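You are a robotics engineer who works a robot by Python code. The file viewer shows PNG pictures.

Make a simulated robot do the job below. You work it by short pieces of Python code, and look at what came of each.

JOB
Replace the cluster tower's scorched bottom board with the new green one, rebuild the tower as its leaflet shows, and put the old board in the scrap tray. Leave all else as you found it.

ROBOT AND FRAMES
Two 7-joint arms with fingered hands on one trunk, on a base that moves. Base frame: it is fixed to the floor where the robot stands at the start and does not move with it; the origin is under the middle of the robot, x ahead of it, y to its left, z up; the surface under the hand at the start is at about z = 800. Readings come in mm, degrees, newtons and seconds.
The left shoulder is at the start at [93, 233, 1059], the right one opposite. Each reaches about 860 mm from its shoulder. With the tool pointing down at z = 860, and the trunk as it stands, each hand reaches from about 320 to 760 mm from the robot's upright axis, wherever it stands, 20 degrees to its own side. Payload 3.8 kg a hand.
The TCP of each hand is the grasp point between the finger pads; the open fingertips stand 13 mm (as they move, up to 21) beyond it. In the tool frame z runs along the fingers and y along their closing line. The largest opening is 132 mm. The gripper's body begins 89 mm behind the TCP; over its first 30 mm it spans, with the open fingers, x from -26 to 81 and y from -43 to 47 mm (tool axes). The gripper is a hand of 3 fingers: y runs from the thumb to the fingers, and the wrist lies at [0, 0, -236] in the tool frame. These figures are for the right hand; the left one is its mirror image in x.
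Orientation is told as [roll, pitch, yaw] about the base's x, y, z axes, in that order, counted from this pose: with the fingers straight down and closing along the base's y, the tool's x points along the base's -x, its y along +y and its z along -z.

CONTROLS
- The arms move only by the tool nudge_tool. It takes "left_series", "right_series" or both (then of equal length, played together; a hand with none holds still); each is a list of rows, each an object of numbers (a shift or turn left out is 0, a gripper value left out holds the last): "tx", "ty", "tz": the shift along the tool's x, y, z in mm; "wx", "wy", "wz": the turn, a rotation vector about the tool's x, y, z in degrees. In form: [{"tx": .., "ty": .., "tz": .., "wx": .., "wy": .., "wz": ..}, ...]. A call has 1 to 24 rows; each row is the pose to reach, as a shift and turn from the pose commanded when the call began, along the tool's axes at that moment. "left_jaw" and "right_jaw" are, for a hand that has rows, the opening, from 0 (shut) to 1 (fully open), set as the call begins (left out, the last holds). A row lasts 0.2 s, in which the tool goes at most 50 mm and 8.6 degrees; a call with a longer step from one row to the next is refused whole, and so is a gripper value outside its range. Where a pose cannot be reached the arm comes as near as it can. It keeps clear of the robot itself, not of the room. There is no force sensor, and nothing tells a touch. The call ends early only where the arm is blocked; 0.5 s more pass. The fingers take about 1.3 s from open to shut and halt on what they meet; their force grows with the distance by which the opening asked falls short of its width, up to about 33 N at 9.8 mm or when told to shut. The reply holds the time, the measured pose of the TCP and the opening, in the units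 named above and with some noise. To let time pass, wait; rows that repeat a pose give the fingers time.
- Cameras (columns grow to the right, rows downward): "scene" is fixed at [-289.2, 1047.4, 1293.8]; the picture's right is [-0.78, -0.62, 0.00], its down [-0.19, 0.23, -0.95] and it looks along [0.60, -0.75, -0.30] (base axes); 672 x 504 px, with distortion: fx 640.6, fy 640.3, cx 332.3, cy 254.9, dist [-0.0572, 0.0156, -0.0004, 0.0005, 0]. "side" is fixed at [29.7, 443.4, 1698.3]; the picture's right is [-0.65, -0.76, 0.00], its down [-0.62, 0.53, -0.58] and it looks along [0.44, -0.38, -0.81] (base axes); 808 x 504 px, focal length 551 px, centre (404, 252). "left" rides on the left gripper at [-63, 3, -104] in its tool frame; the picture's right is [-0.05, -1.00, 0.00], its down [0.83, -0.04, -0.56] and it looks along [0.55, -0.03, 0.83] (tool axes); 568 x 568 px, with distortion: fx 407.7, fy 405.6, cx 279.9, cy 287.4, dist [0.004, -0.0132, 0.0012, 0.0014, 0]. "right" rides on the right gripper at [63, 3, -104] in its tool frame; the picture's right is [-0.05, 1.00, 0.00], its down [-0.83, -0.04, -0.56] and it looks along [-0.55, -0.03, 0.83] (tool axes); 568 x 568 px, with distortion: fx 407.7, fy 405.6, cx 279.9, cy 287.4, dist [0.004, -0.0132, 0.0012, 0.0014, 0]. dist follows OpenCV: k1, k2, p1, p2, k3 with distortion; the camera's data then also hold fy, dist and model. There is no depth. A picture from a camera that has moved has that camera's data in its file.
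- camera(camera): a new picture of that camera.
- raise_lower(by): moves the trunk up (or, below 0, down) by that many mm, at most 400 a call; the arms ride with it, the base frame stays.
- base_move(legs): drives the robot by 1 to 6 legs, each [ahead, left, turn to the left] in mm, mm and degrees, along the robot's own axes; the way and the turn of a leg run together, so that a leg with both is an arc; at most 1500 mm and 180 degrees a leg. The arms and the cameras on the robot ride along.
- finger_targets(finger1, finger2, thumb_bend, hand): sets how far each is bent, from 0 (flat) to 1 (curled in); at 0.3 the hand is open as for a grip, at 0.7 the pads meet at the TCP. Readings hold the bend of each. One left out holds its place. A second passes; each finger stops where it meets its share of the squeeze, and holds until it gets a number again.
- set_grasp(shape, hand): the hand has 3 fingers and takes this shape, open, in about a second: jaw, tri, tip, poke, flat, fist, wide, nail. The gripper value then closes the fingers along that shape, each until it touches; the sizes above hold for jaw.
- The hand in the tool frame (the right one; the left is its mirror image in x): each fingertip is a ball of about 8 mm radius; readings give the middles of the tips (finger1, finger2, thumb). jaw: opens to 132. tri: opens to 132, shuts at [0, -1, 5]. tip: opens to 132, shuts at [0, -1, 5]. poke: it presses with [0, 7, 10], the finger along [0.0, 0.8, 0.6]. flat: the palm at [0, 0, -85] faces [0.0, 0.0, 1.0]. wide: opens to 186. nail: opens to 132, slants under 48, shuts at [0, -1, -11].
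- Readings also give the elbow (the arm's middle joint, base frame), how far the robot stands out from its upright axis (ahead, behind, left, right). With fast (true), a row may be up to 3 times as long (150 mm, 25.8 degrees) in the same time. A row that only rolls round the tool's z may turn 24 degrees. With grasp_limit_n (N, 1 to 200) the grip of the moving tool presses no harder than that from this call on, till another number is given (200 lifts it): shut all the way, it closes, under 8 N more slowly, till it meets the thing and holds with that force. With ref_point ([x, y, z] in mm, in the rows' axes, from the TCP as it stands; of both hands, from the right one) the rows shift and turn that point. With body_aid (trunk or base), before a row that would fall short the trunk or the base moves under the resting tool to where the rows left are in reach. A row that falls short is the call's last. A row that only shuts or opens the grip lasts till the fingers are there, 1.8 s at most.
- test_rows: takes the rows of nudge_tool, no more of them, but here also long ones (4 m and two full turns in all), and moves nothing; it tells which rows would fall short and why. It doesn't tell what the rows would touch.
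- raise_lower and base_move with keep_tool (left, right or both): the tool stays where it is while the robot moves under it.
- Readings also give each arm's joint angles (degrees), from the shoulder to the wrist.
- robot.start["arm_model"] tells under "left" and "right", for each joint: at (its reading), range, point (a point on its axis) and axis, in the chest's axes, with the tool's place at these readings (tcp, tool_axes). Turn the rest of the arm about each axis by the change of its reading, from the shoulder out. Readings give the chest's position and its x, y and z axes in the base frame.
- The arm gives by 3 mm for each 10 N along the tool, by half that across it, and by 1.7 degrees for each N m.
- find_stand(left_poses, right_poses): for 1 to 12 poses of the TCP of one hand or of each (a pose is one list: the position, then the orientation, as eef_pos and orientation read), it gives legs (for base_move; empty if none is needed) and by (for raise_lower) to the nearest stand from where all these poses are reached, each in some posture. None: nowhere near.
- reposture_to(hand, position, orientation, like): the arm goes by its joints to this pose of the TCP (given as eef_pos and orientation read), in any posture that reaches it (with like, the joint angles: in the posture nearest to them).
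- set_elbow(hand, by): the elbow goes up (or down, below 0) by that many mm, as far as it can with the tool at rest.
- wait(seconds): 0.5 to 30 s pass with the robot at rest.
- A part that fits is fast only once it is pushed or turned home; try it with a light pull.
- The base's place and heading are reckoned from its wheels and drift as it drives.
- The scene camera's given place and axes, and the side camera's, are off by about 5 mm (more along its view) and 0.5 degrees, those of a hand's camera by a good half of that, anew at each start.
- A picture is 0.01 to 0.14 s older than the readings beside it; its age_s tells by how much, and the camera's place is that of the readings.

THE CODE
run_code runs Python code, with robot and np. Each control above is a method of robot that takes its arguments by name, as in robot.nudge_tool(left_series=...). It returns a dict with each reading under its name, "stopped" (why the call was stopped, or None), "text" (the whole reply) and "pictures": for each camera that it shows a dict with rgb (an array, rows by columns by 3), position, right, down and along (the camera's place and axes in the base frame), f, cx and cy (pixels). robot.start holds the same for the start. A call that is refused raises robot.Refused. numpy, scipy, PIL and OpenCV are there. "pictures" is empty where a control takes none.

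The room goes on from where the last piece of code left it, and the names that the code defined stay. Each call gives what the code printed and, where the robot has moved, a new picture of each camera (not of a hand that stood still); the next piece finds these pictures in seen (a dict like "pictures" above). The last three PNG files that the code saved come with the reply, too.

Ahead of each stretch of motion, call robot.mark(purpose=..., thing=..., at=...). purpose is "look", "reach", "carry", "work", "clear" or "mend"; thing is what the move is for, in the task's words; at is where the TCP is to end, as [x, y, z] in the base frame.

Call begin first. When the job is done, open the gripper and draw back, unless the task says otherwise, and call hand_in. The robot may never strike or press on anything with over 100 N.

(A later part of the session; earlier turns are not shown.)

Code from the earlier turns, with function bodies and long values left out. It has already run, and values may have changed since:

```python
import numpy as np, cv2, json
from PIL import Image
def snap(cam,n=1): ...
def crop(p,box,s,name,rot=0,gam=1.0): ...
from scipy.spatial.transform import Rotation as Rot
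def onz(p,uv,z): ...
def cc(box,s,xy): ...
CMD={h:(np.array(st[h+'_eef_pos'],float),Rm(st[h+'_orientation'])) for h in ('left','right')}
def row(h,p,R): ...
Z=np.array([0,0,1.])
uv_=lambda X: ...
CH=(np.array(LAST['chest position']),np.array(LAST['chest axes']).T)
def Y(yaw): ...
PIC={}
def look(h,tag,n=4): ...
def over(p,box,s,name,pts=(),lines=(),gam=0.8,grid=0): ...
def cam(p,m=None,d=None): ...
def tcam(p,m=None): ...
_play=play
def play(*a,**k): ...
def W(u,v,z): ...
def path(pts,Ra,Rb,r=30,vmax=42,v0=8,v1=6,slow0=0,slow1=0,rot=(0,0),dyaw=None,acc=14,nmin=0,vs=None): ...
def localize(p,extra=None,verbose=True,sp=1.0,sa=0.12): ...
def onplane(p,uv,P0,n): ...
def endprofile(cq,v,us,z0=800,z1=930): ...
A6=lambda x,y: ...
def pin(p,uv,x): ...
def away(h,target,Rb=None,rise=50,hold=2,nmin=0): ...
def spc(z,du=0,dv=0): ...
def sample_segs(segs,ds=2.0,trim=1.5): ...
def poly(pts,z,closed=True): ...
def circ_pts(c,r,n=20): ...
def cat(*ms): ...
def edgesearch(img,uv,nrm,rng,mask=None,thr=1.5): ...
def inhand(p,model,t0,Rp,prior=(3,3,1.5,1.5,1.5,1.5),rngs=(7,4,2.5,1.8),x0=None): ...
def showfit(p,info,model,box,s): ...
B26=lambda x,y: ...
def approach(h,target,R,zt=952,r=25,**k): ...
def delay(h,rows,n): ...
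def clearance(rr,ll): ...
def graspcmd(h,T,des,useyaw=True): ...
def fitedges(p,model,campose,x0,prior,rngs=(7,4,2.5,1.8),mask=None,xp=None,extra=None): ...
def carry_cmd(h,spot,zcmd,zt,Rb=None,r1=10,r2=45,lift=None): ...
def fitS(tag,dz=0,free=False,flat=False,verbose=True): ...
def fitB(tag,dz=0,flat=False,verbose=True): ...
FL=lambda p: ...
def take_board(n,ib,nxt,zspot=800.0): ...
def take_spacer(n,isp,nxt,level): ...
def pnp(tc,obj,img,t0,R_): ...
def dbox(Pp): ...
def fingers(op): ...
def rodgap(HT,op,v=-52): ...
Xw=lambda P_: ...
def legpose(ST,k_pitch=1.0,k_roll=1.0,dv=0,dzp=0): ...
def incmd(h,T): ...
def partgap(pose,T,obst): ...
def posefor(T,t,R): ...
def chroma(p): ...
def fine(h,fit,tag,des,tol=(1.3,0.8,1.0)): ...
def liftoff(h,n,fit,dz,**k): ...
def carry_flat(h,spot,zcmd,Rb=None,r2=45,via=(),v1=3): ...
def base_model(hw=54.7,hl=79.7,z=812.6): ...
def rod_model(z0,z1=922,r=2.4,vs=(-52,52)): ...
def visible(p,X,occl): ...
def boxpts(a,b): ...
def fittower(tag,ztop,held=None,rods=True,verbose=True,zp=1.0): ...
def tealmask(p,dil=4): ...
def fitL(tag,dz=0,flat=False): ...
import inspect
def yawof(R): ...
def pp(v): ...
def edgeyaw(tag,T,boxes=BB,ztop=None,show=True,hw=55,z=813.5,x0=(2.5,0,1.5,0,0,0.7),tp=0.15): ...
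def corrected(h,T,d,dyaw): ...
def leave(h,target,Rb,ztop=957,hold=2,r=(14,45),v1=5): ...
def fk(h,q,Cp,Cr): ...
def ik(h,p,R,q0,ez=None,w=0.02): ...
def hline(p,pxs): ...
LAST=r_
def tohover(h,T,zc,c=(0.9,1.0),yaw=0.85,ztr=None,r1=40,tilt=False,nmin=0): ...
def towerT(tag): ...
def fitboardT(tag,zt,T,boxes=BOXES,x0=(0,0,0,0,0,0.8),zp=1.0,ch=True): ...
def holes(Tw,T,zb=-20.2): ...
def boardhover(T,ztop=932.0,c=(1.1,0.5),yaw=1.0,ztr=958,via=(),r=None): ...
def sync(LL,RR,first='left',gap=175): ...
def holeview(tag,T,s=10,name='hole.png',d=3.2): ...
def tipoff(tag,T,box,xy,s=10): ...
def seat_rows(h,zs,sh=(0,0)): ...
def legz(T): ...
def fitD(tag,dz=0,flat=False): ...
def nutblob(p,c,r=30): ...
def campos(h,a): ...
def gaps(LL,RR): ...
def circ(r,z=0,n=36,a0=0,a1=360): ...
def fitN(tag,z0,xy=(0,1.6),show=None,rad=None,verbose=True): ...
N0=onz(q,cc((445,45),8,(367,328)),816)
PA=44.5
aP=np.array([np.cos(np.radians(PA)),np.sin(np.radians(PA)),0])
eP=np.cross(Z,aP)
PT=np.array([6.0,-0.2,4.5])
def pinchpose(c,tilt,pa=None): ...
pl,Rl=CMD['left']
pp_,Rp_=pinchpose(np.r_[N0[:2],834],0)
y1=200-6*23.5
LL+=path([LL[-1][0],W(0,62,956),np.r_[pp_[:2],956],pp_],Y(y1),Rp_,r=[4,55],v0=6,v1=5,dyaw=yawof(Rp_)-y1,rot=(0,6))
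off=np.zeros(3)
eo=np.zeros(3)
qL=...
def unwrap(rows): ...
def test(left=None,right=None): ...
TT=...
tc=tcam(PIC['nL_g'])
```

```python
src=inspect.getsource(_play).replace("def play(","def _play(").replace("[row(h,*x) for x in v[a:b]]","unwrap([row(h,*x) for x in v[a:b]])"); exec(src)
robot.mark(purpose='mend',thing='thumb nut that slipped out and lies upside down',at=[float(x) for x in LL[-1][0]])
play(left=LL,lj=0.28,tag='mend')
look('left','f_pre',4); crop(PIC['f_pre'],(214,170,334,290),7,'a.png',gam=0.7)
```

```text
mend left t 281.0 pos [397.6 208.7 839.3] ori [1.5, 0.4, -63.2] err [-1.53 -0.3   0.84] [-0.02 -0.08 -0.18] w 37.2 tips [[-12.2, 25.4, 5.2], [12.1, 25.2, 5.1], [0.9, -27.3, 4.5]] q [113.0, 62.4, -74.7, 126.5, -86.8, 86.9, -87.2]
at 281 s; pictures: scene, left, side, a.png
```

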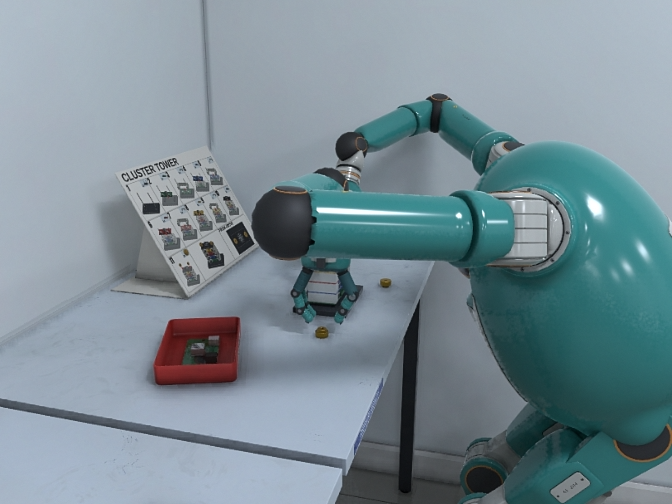

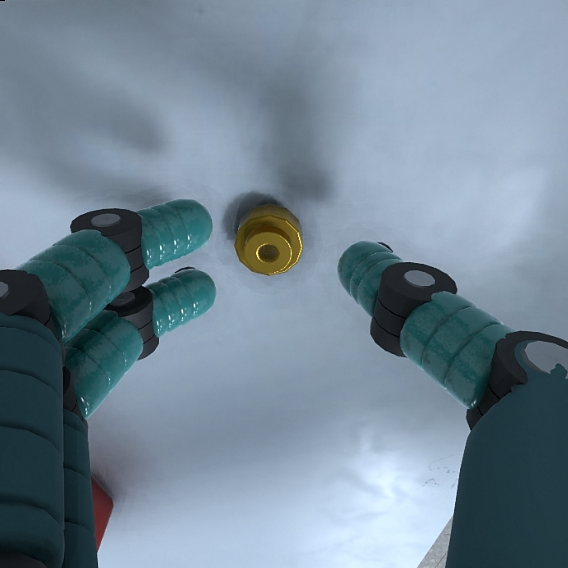

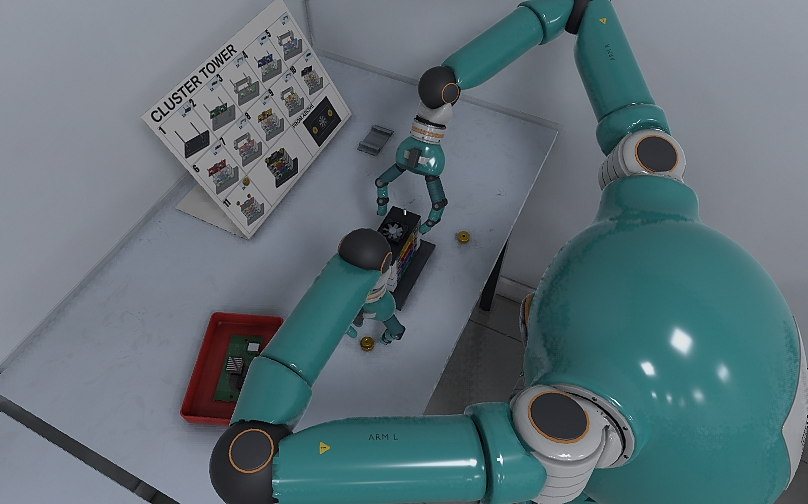

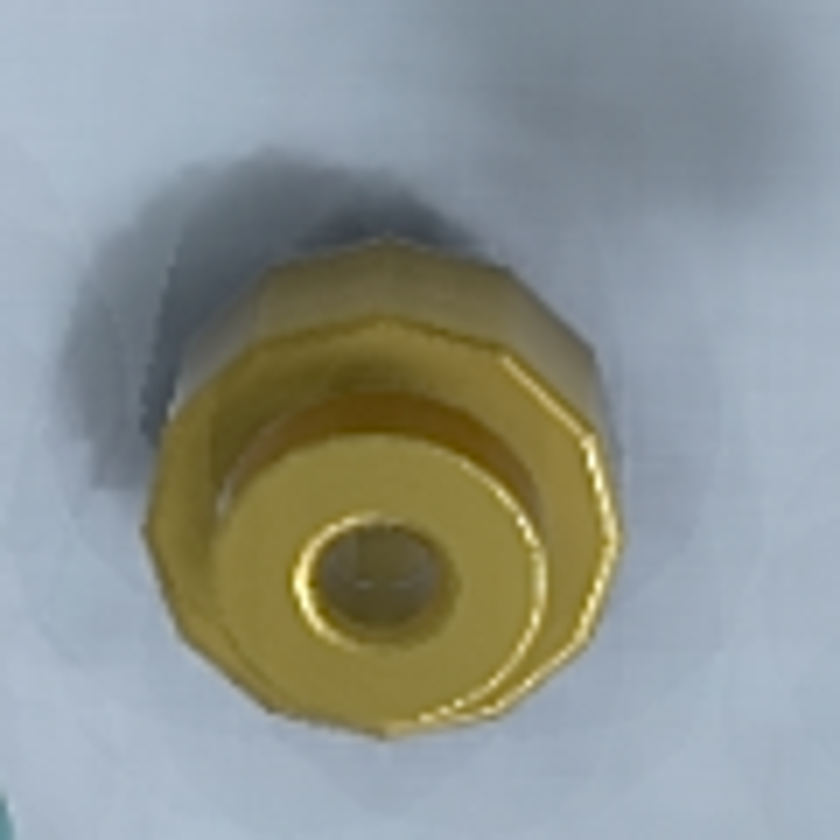

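```python
p=PIC['f_pre']; q=cam(p); bx=(214,170)
sh_=[cc(bx,7,x) for x in ((383,315),(503,347),(590,432),(626,540),(592,645),(503,720),(390,738),(272,713),(178,640),(142,528),(165,422),(255,340))]
for z in (810,811,812):
    P_=onz(q,sh_,z); c=P_.mean(0); D=P_-c; ang=np.degrees(np.arctan2(D[:,1],D[:,0])); ph=np.degrees(np.angle(np.exp(1j*np.radians(ang*12)).mean()))/12
    print(z,uv_(c),np.linalg.norm(D,axis=1).mean().round(2),'vertex phase',round(ph,1))
c=onz(q,sh_,811).mean(0)
ft_=[cc(bx,7,x) for x in ((388,237),(510,266),(595,350),(270,262),(183,343))]
for z in (799,800,801,802): print(z,np.linalg.norm((onz(q,ft_,z)-c)[:,:2],axis=1).round(2))
print('neck',[ (z,(onz(q,cc(bx,7,(380,580)),z)-c).round(2)) for z in (815,816)])
Tt,TR=q['T']; print('cam tcp',Tt,'read',p['tcp'][0],'cmd',p['cmd'][0]); print('nut in tool',TR.T@(np.r_[c[:2],834]-Tt))
try: print(localize(p))
except Exception as e_: print(e_)
```

```text
810 [-31.28 167.71 810.  ] 12.51 vertex phase -0.3
811 [-31.28 167.17 811.  ] 12.41 vertex phase -0.3
812 [-31.27 166.63 812.  ] 12.32 vertex phase -0.3
799 [11.43 11.69 12.   11.85 12.45]
800 [11.84 12.05 12.18 12.16 12.53]
801 [12.25 12.41 12.37 12.47 12.63]
802 [12.66 12.78 12.58 12.79 12.74]
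neck [(815, array([-0.19,  0.26,  4.  ])), (816, array([ 0.04, -0.25,  5.  ]))]
cam tcp [398.01 209.44 838.44] read [397.6 208.7 839.3] cmd [399.13 209.   838.46]
nut in tool [6.57 2.74 4.55]
n 7 d [-0.23 -0.39  0.06  0.    0.    0.04] med 0.25 true [397.79 209.05 838.5 ] true-cmd [-1.34  0.05  0.04] true-read [ 0.19  0.35 -0.8 ]
{'position': array([425.64, 152.42, 940.44]), 'right': array([-0.87, -0.5 , -0.02]), 'down': array([-0.43,  0.71,  0.56]), 'along': array([-0.26,  0.49, -0.83]), 'f': 407.7, 'cx': 279.9, 'cy': 287.4, 'fy': 405.6, 'dist': array([ 0.  , -0.01,  0.  ,  0.  ,  0.  ]), 'model': 'radial', 'age_s': 0.018, 'rgb': array([[[  0,   1,   7],
        [  0,   1,   7],
        [  0,   1,   7],
        ...,
        [142, 158, 177],
        [143, 159, 177],
        [143, 159, 178]],

       [[124, 135, 145],
        [123, 134, 144],
        [123, 134, 144],
        ...,
        [142, 158, 176],
        [143, 159, 177],
        [143, 159, 178]],

       [[111, 125, 138],
        [111, 124, 138],
        [111, 125, 138],
        ...,
        [143, 160, 178],
        [142, 159, 177],
        [143, 159, 178]],

       ...,

       [[ 22,  25,  29],
        [ 21,  25,  29],
        [ 22,  26,  29],
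        ...,
        [ 31,  56,  64],
        [ 31,  56,  64],
        [ 30,  56,  64]],

       [[ 23,  25,  29],
        [ 22,  25,  29],
        [ 22,  25,  29],
        ...,
        [ 31,  56,  64],
        [ 31,  56,  64],
        [ 30,  57,  64]],

       [[ 22,  25,  28],
        [ 23,  25,  29],
        [ 22,  24,  28],
        ...,
        [ 31,  56,  64],
        [ 30,  56,  64],
        [ 31,  57,  64]]], shape=(568, 568, 3), dtype=uint8), 'tcp': (array([397.6, 208.7, 839.3]), array([[-0.45,  0.89,  0.02],
       [ 0.89,  0.45,  0.02],
       [ 0.01,  0.03, -1.  ]])), 'cmd': (array([399.13, 209.  , 838.46]), array([[-0.45,  0.89,  0.02],
       [ 0.89,  0.45,  0.02],
       [ 0.01,  0.03, -1.  ]])), 'hand': 'left', 'tips': array([[-12.2,  25.4,   5.2],
       [ 12.1,  25.2,   5.1],
       [  0.9, -27.3,   4.5]]), 'T': (array([397.79, 209.05, 838.5 ]), array([[-0.45,  0.89,  0.02],
       [ 0.89,  0.45,  0.02],
       [ 0.01,  0.03, -1.  ]]))}
at 281 s; pictures: none, as the robot has not moved
```

```python
pl,Rl=CMD['left']; d=Rl@np.array([0.6,1.9,0]); d[2]=0
g=pl+d-Z*25.5; print(g)
robot.mark(purpose='mend',thing='upside-down thumb nut: pinch its head',at=[float(x) for x in g])
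play(left=path([pl,np.r_[g[:2],pl[2]-6],g],Rl,Rl,r=3,v0=5,v1=2,vmax=9,acc=4),tag='down')
look('left','f_g',4); crop(PIC['f_g'],(184,200,364,350),5,'a.png',gam=0.7)
def loc(p):
    try: return localize(p)
    except Exception as e_: print('loc failed',e_); return cam(p)
q=loc(PIC['f_g']); Tt,TR=q['T']; print('nut in tool',TR.T@(np.r_[c[:2],808.5]-Tt))
```

```text
[400.55 210.4  812.96]
down left t 282.1 pos [399.2 210.3 814.6] ori [1.5, 0.4, -62.9] err [-1.35 -0.1   1.64] [-0.02 -0.08  0.12] w 37.4 tips [[-12.2, 25.4, 5.2], [12.1, 25.2, 5.1], [0.9, -27.3, 4.5]] q [110.2, 61.7, -76.2, 126.2, -90.5, 85.3, -87.3]
no matches
nut in tool [6.38 0.54 6.57]
at 282 s; pictures: scene, left, side, a.png
```

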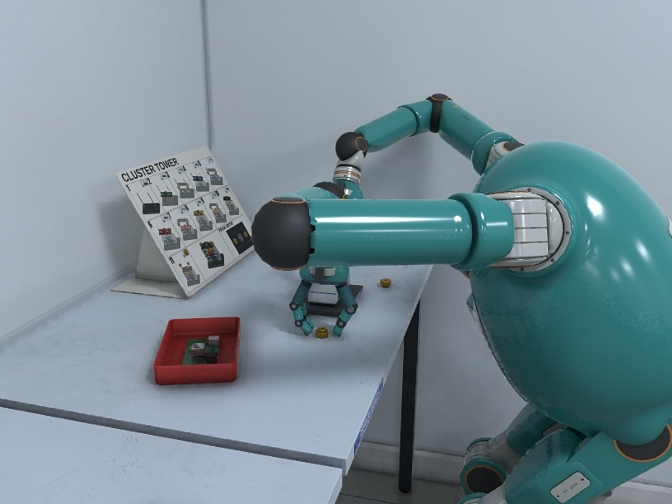

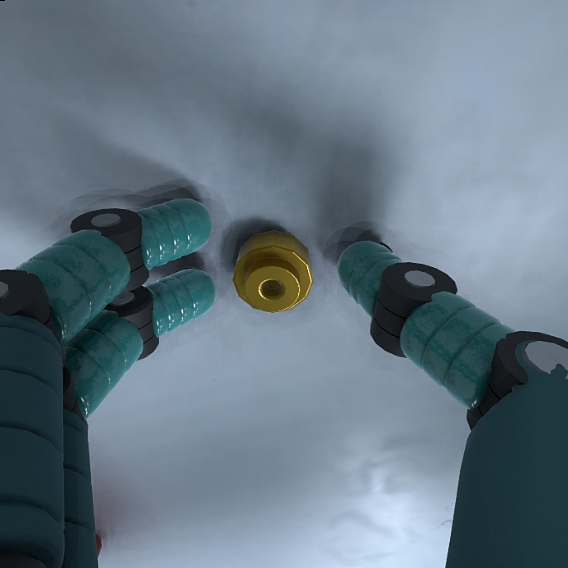

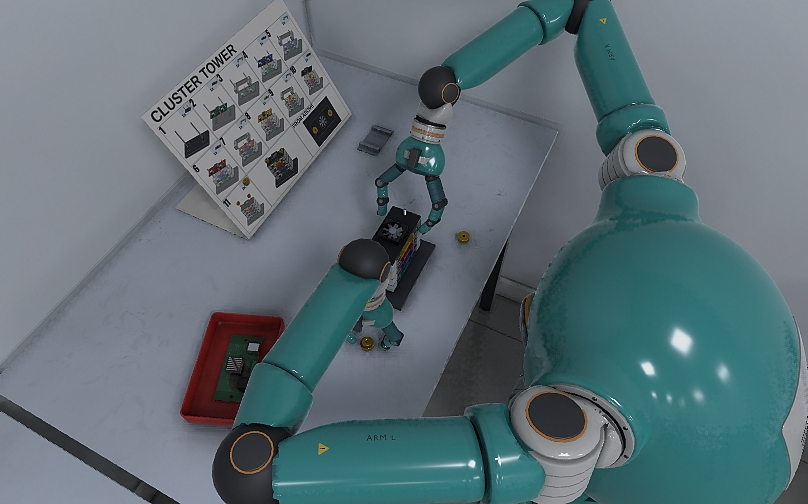

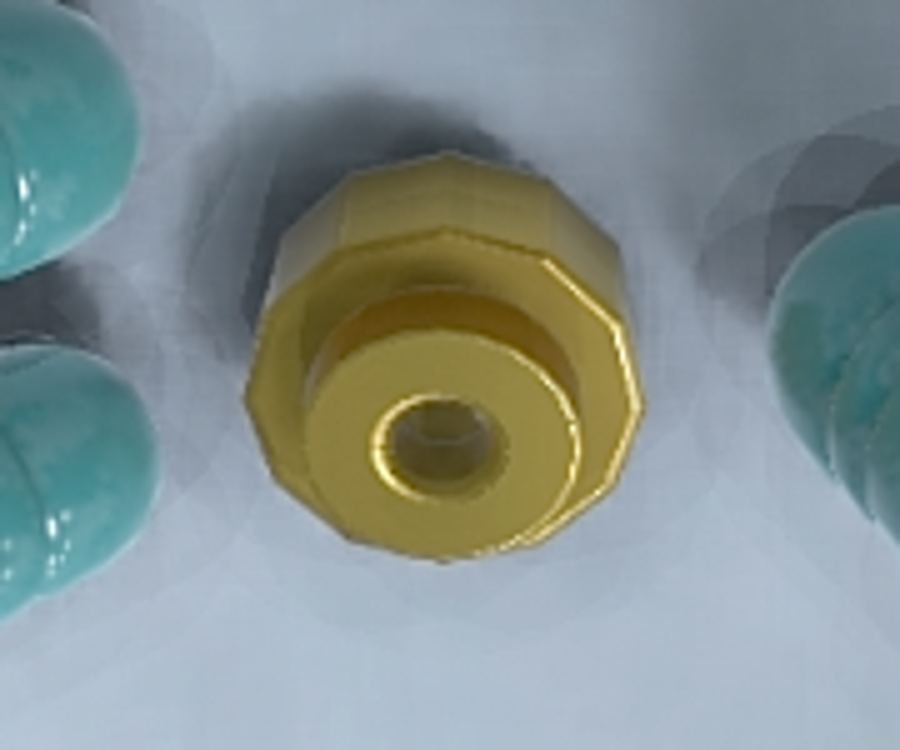

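```python
p=PIC['f_g']; q=cam(p); bx=(184,200)
sh2=[cc(bx,5,x) for x in ((447,228),(545,253),(622,320),(645,412),(612,490),(535,548),(445,565),(347,541),(272,478),(244,398),(268,308),(345,247))]
for z in (810,811,812):
    P_=onz(q,sh2,z); c2=P_.mean(0); print(z,uv_(c2),np.linalg.norm(P_-c2,axis=1).mean().round(2))
print('cam tcp',q['T'][0]); Tt,TR=q['T']; print('shoulder centre in tool',TR.T@(onz(q,sh2,811).mean(0)-Tt))
s2=snap('scene',6); crop(s2,(285,295,360,350),12,'a.png',gam=0.8)
```

```text
810 [-31.5  167.27 810.  ] 12.59
811 [-31.48 166.62 811.  ] 12.47
812 [-31.45 165.97 812.  ] 12.35
cam tcp [399.85 210.57 815.02]
shoulder centre in tool [5.87 0.38 4.06]
at 282 s; pictures: a.png
```

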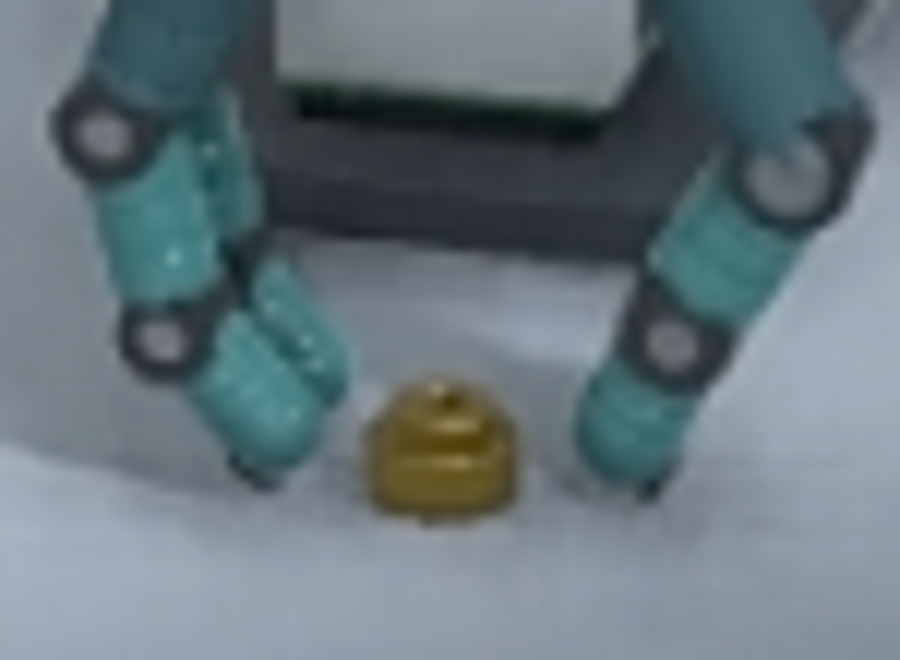

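```python
pl,Rl=CMD['left']
play(left=[(pl+Z*0.6,Rl)]*2,lj=0.13,grasp_limit_n=9,tag='pinch')
look('left','f_c',3)
play(left=[(pl+Z*4,Rl),(pl+Z*9,Rl)],tag='lift')
look('left','f_u',3)
Image.fromarray(np.hstack([over(PIC[k],(194,200,354,350),4,None,gam=0.7) for k in ('f_c','f_u')])).save('a.png')
s2=snap('scene',6); crop(s2,(285,290,360,345),12,'b.png',gam=0.8)
```

```text
pinch left t 283.6 pos [399.2 210.3 814.7] ori [1.6, 0.3, -63.0] err [-1.35 -0.1   1.14] [-0.07 -0.21  0.02] w 18.3 tips [[-12.9, 12.1, 2.9], [12.4, 17.7, 4.9], [0.4, -16.1, 3.8]] q [110.2, 61.7, -76.2, 126.3, -90.5, 85.3, -87.2]
lift left t 284.5 pos [399.7 210.5 824.1] ori [1.4, 0.3, -62.9] err [-0.85  0.1   2.14] [-0.16 -0.04  0.12] w 17.9 tips [[-11.7, 15.0, 4.4], [12.9, 17.2, 5.6], [-0.2, -17.3, 3.3]] q [111.0, 61.9, -75.4, 126.3, -89.3, 86.0, -87.3]
at 284 s; pictures: scene, left, side, a.png, b.png
```

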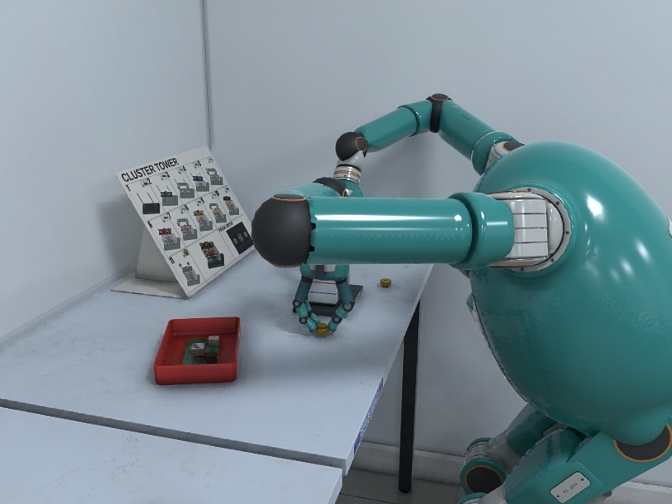

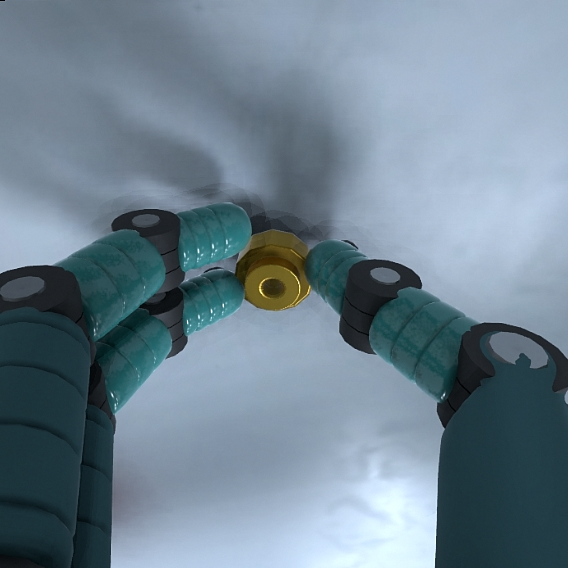

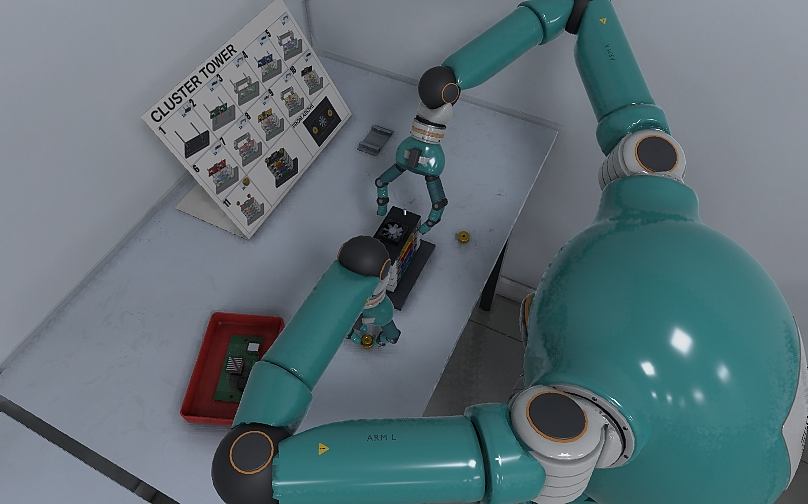

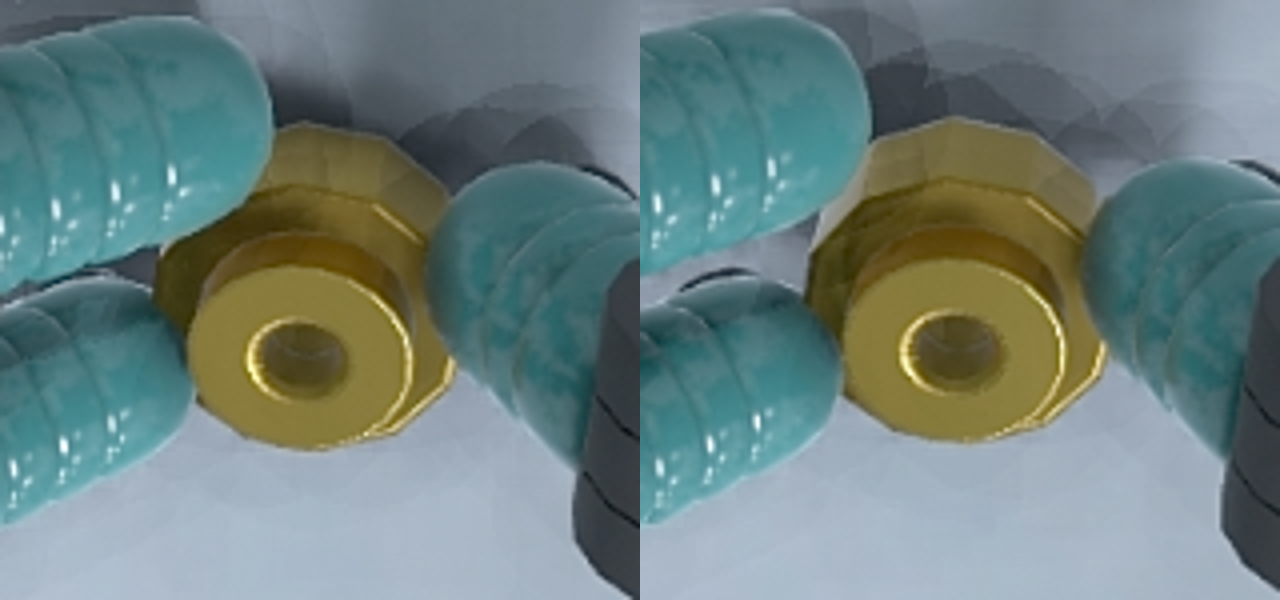

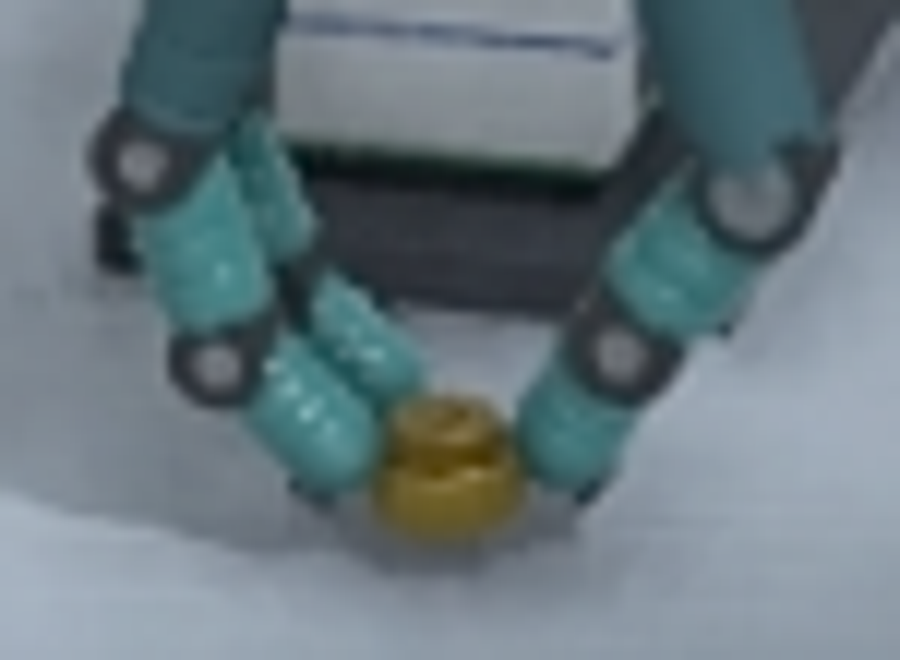

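```python
pl,Rl=CMD['left']; cA=pl+Rl@PT; print(uv_(cA))
def lean(c0,c1,t0,t1,zmid,n=None,pa=None):
    n=n or int(np.ceil(abs(t1-t0)/8.3)); out=[]
    for k in range(1,n+1):
        f=k/n; s_=f*f*(3-2*f); c_=c0+(c1-c0)*s_; c_[2]=np.interp(f,[0,0.25,0.7,1],[c0[2],zmid,zmid,c1[2]])
        out.append(pinchpose(c_,t0+(t1-t0)*f,pa))
    return out
cB=W(-8,177,816.3)
LL=lean(cA,cB,0,74,820.5); print(test(left=LL))
robot.mark(purpose='mend',thing='upside-down thumb nut: lay it on its rim',at=[float(x) for x in LL[-1][0]])
play(left=LL,tag='lean')
look('left','f_t',3); p=PIC['f_t']; print('pinch z',(p['tcp'][0]+p['tcp'][1]@PT),(cam(p)['T'][0]+cam(p)['T'][1]@PT))
Image.fromarray(np.hstack([over(PIC[k],(194,200,354,350),4,None,gam=0.7) for k in ('f_u','f_t')])).save('a.png')
```

```text
[-31.48 166.3  817.5 ]
every row is in reach
left fingertips at the last pose, as now bent (base frame): [[424.0, 237.0, 839.0], [428.0, 247.0, 817.0], [402.0, 222.0, 818.0]]
lean left t 287.3 pos [410.5 235.  824.3] ori [46.9, -66.2, -93.5] err [-1.32 -0.67  1.21] [-0.07  0.08 -0.11] w 18.6 tips [[-11.7, 16.1, 4.1], [11.9, 17.4, 5.3], [-0.2, -17.3, 3.3]] q [25.4, 75.4, -18.9, 128.0, -55.5, 20.3, -173.6]
pinch z [413.61 234.28 817.51] [415.45 235.34 816.6 ]
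at 287 s; pictures: scene, left, side, a.png
```

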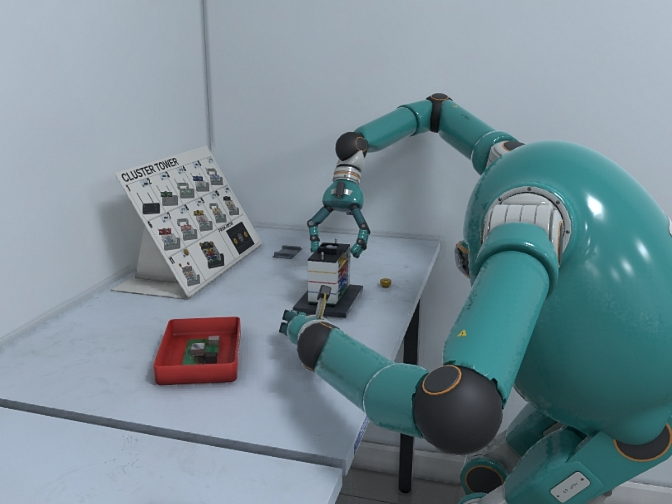

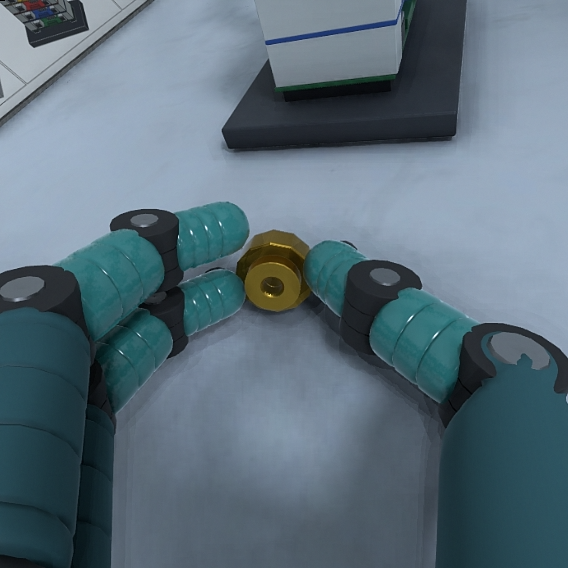

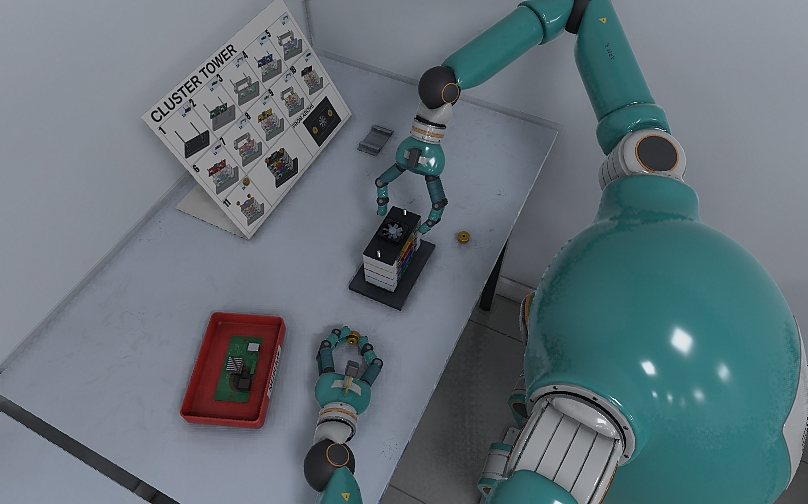

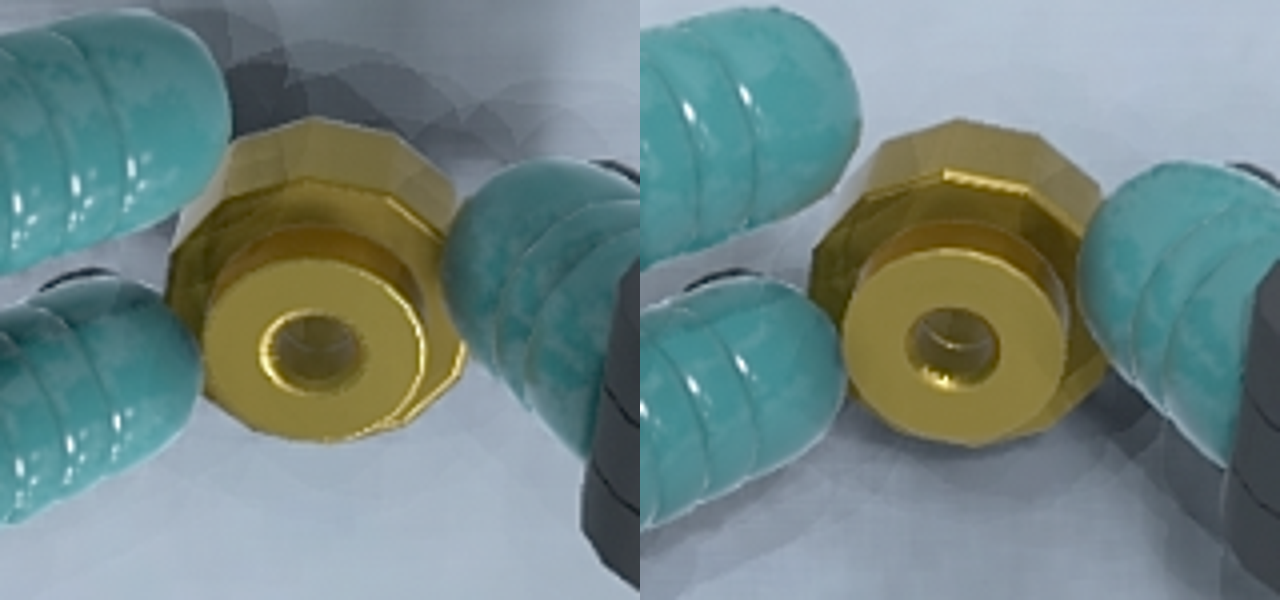

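```python
print(LAST['text']); Cp,Cr=CH
p_,R_,J=fk('left',np.array(LAST['left_joint angles']),Cp,Cr); print(uv_(J).round(0), uv_(np.array(LAST['left_elbow'])))
sc=seen['scene']; print('table edge',uv_(onz(sc,[(440,243),(400,345),(347,460)],800)))
```

```text
clock: 287.3
left_eef_pos: [410.5, 235.0, 824.3]
left_orientation: [46.9, -66.2, -93.5]
left_width: 18.6
left_shape: jaw
left_bend: [0.66, 0.65, 0.65]
left_fingertips: [[-11.7, 16.1, 4.1], [11.9, 17.4, 5.3], [-0.2, -17.3, 3.3]]
left_joint angles: [25.4, 75.4, -18.9, 128.0, -55.5, 20.3, -173.6]
left_elbow: [-28.1, 494.1, 940.4]
right_eef_pos: [514.7, 31.6, 902.6]
right_orientation: [-0.5, -34.8, 114.5]
right_width: 71.0
right_shape: jaw
right_bend: [0.48, 0.49, 0.48]
right_fingertips: [[12.0, 43.7, 4.9], [-11.6, 41.9, 5.2], [-0.2, -45.4, 3.8]]
right_joint angles: [128.2, 84.8, -96.5, 122.6, 123.3, -47.5, -128.6]
right_elbow: [518.0, -381.3, 1156.1]
left joints allow a turn about the tool's z of: [10.0, -360.0]
trunk travel left (down, up): [-355.0, 127.0]
robot x, y, heading: [71.2, -51.6, 23.5]
stands out: [516.0, 280.0, 618.0, 554.0]
chest position: [112.1, -35.6, 1054.7]
chest axes: [[0.8035, 0.3535, -0.4791], [-0.4027, 0.9153, 0.0001], [0.4385, 0.1928, 0.8778]]
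[[-377.  225. 1045.]
 [-368.  293. 1043.]
 [-358.  385. 1015.]
 [-309.  594.  939.]
 [-229.  541.  914.]
 [ -97.  389.  889.]
 [ -77.  340.  874.]] [-309.59  592.3   940.4 ]
table edge [[-178.35 -493.06  800.  ]
 [-175.61  172.16  800.  ]
 [-164.9   525.96  800.  ]]
at 287 s; pictures: none, as the robot has not moved
```

```python
cC=cB+eP*3.5; cC[2]=812.8
play(left=[pinchpose(cB+eP*0.7-Z*2.0,74),pinchpose(cC,74)],tag='down')
look('left','f_d',3)
cD=cC-eP*5; cD[2]=814.5
LL=[CMD['left']]*2+lean(cC,cD,74,0,816.5)
play(left=LL,lj=0.27,tag='upright')
look('left','f_r',4); p=PIC['f_r']
Image.fromarray(np.hstack([over(PIC[k],(194,200,354,350),4,None,gam=0.7) for k in ('f_d','f_r')])).save('a.png')
s2=snap('scene',6); crop(s2,(270,295,345,350),12,'b.png',gam=0.8)
```

```text
down left t 288.2 pos [409.1 236.4 820.8] ori [46.9, -66.1, -93.4] err [-0.26 -1.77  1.21] [ 0.03  0.07 -0.01] w 16.6 tips [[-11.2, 15.8, 4.8], [11.9, 17.4, 5.3], [-0.2, -18.1, 4.2]] q [23.2, 73.1, -15.8, 128.0, -59.3, 22.6, -171.0]
upright left t 291.7 pos [418.9 228.6 820.7] ori [1.4, 0.4, -62.8] err [0.1  0.04 1.74] [-0.07  0.01  0.22] w 35.5 tips [[-11.8, 26.0, 5.2], [12.3, 26.3, 4.8], [-0.4, -26.9, 4.5]] q [96.2, 57.8, -57.8, 121.3, -94.9, 98.5, -93.0]
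at 292 s; pictures: scene, left, side, a.png, b.png
```

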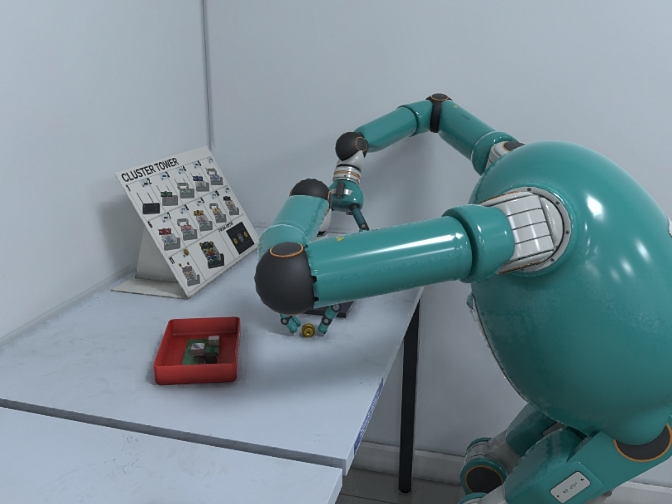

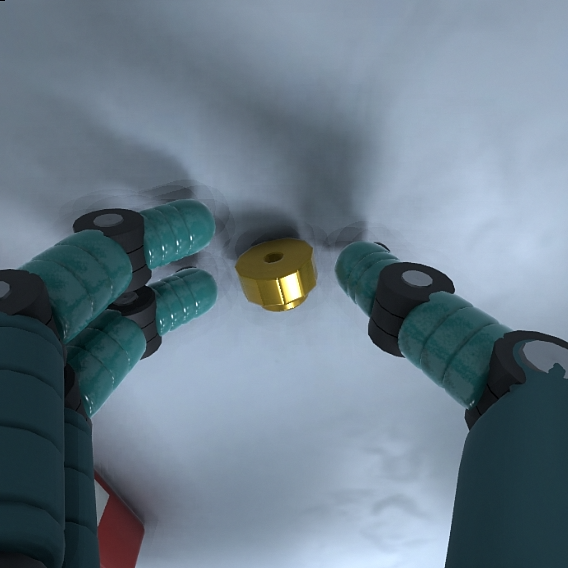

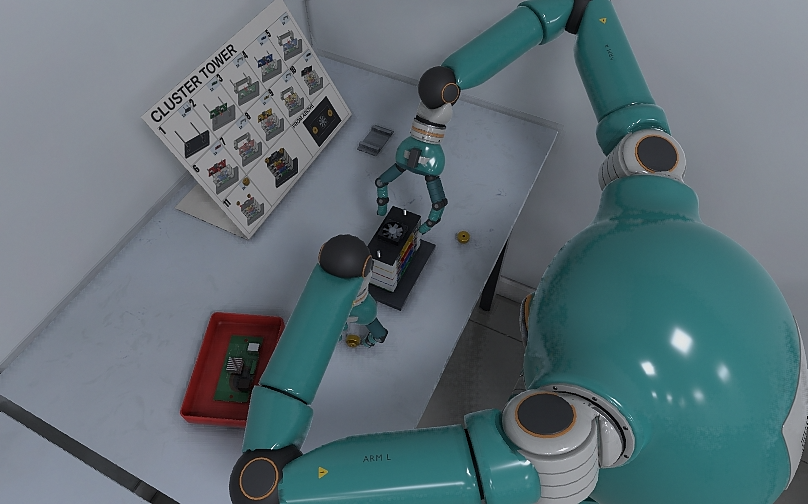

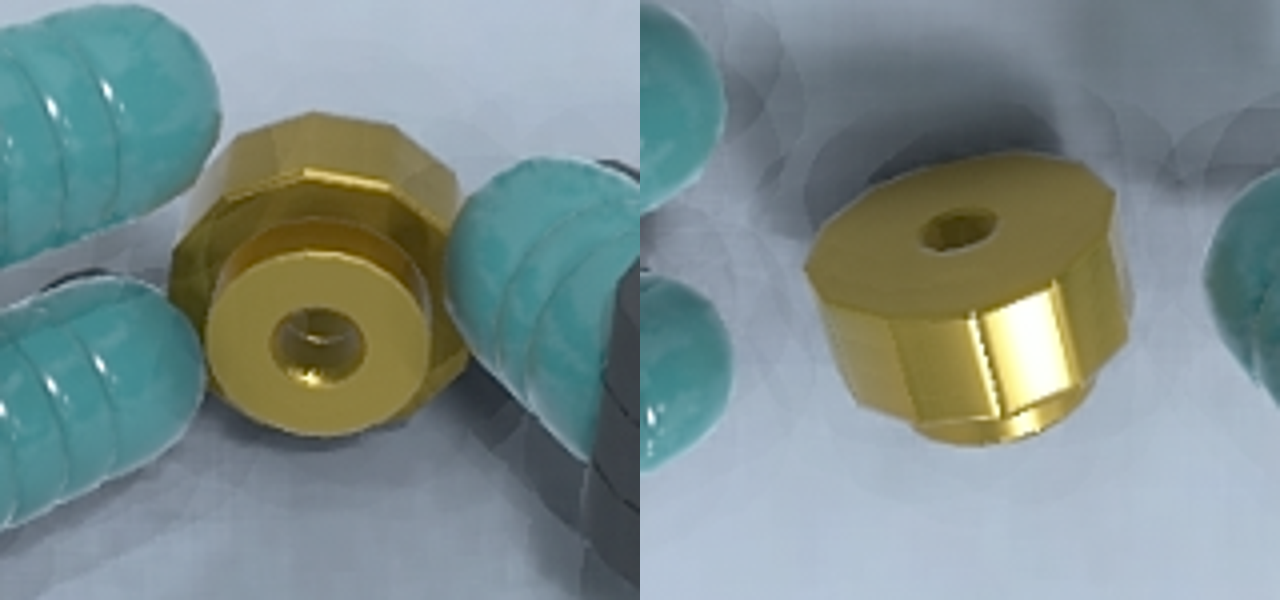

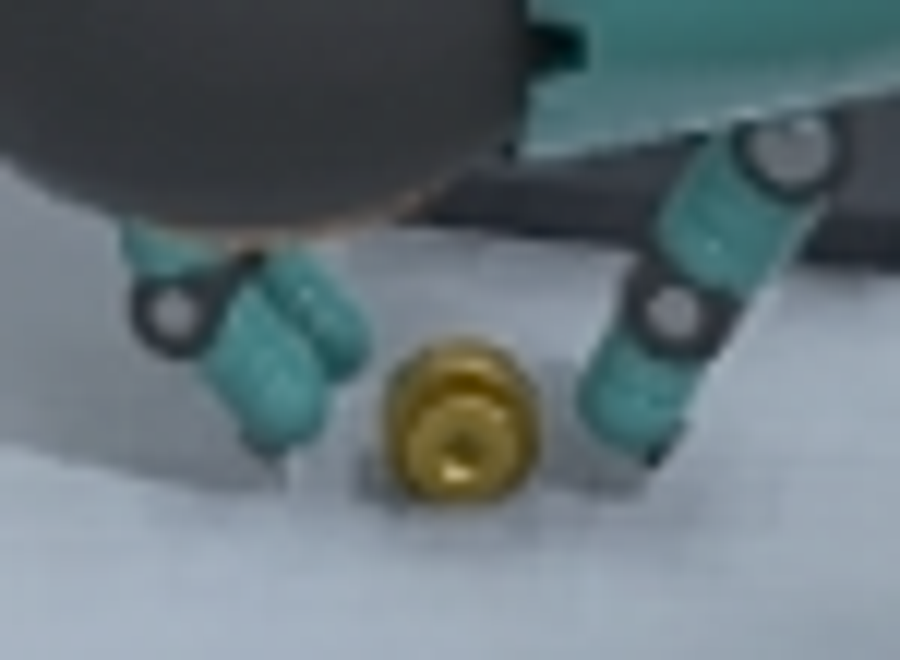

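```python
p=PIC['f_r']; q=cam(p); Tt,TR=q['T']; f4=lambda x,y:cc((194,200),4,(x-640,y))
F=onz(q,f4(958,229),812); top=onz(q,[f4(975,313),f4(998,418),f4(1055,280),f4(1072,385)],824)
ax=((top[1]-top[0])+(top[3]-top[2]))/2; print('axis angle',np.degrees(np.arctan2(ax[1],ax[0]))-90,np.linalg.norm(ax),'flat width',np.linalg.norm(top[0]-top[2]))
print('face',F,'top mid',top.mean(0),'face+5.5',F+eP*5.5,'pinch now',Tt+TR@PT,p['tcp'][0]+p['tcp'][1]@PT,'cmd',cD)
```

```text
axis angle 39.886338017671136 9.342133281442596 flat width 6.339578550761667
face [418.64 228.9  812.  ] top mid [412.42 229.05 824.  ] face+5.5 [414.78 232.83 812.  ] pinch now [415.2  233.96 815.87] [416.06 233.92 816.24] cmd [415.99 233.9  814.5 ]
at 292 s; pictures: none, as the robot has not moved
```

```python
cE=cD+np.array([-0.7,-1.0,-3.8])
robot.mark(purpose='mend',thing='thumb nut on its rim: pinch it and stand it on its neck',at=[float(x) for x in pinchpose(cE,0)[0]])
play(left=[pinchpose(cE,0)],quiet=True)
play(left=[CMD['left']],lj=0.13,grasp_limit_n=9,tag='pinch')
look('left','f_c2',3); p=PIC['f_c2']; print('pinch',(p['tcp'][0]+p['tcp'][1]@PT),(cam(p)['T'][0]+cam(p)['T'][1]@PT))
Image.fromarray(np.hstack([over(PIC[k],(194,200,354,350),4,None,gam=0.7) for k in ('f_r','f_c2')])).save('a.png')
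```

```text
pinch left t 293.7 pos [418.7 228.3 816.8] ori [1.5, 0.3, -62.7] err [0.6  0.74 1.64] [-0.11 -0.13  0.32] w 18.7 tips [[-12.9, 11.0, 3.8], [10.9, 18.4, 4.6], [-0.3, -16.1, 3.0]] q [95.7, 57.8, -58.1, 121.6, -95.5, 98.1, -93.0]
pinch [415.86 233.61 812.33] [415.17 231.97 810.3 ]
at 294 s; pictures: scene, left, side, a.png
```

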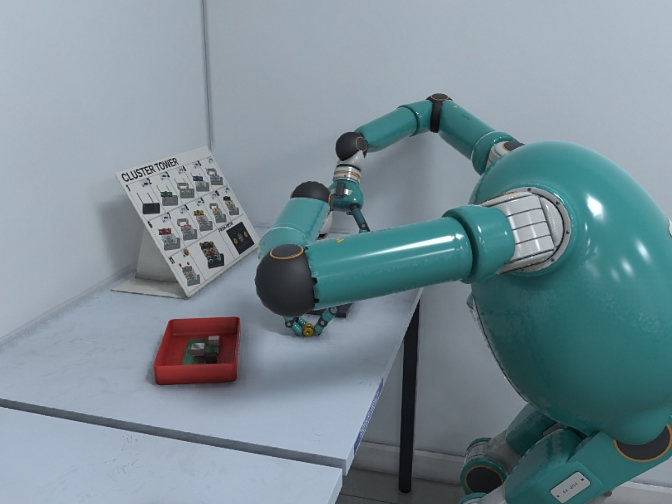

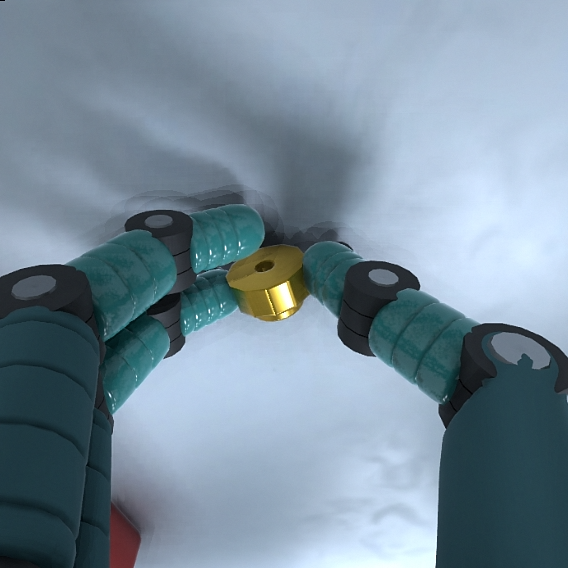

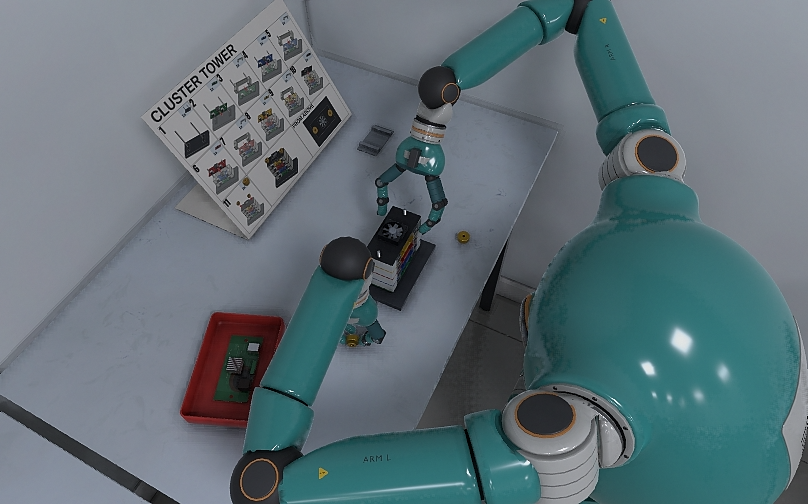

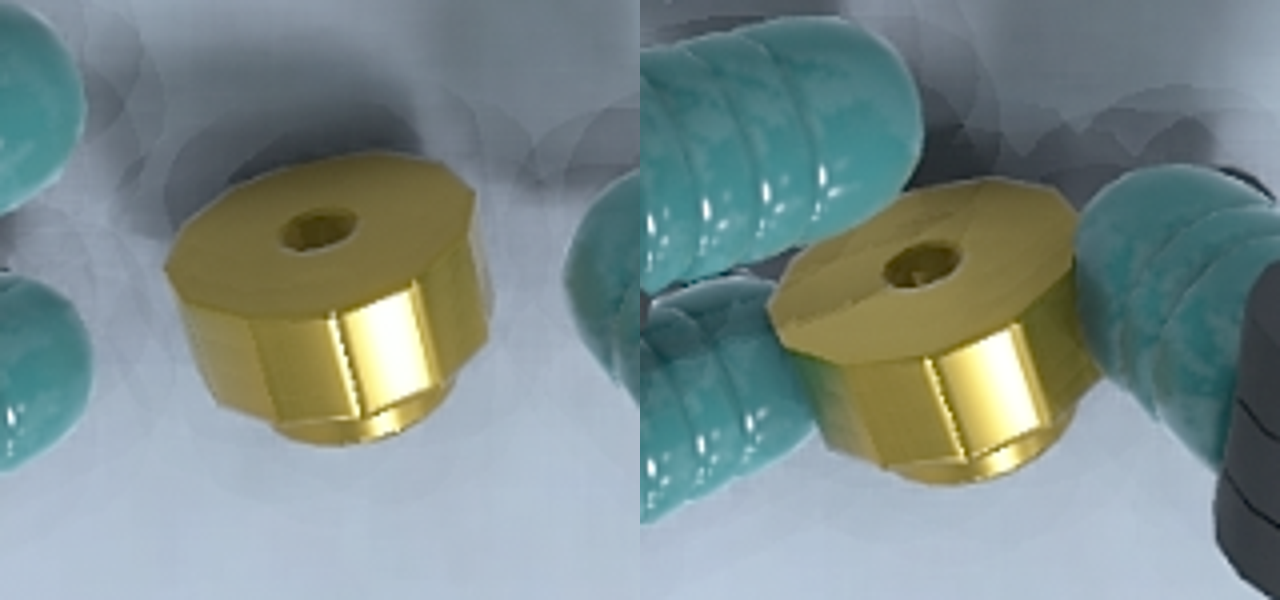

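```python
cF=W(0,180,815.0)
LL=[pinchpose(cE+Z*4,0)]+lean(cE+Z*4,cF,0,72,819); print(test(left=LL))
play(left=LL,tag='lean')
look('left','f_t2',3); p=PIC['f_t2']; print('pinch z',(p['tcp'][0]+p['tcp'][1]@PT),(cam(p)['T'][0]+cam(p)['T'][1]@PT))
Image.fromarray(np.hstack([over(PIC[k],(194,200,354,350),4,None,gam=0.7) for k in ('f_c2','f_t2')])).save('a.png')
```

```text
every row is in reach
left fingertips at the last pose, as now bent (base frame): [[427.0, 241.0, 836.0], [434.0, 254.0, 816.0], [408.0, 229.0, 817.0]]
lean left t 296.2 pos [417.4 240.2 823.9] ori [43.5, -64.7, -90.5] err [-0.7  -1.26  2.02] [ 0.05  0.04 -0.2 ] w 17.6 tips [[-11.9, 15.8, 5.2], [11.8, 17.2, 6.0], [0.5, -18.3, 4.4]] q [26.8, 75.2, -17.8, 127.4, -61.7, 22.6, -166.4]
pinch z [420.35 239.66 817.02] [420.22 242.06 815.95]
at 296 s; pictures: scene, left, side, a.png
```

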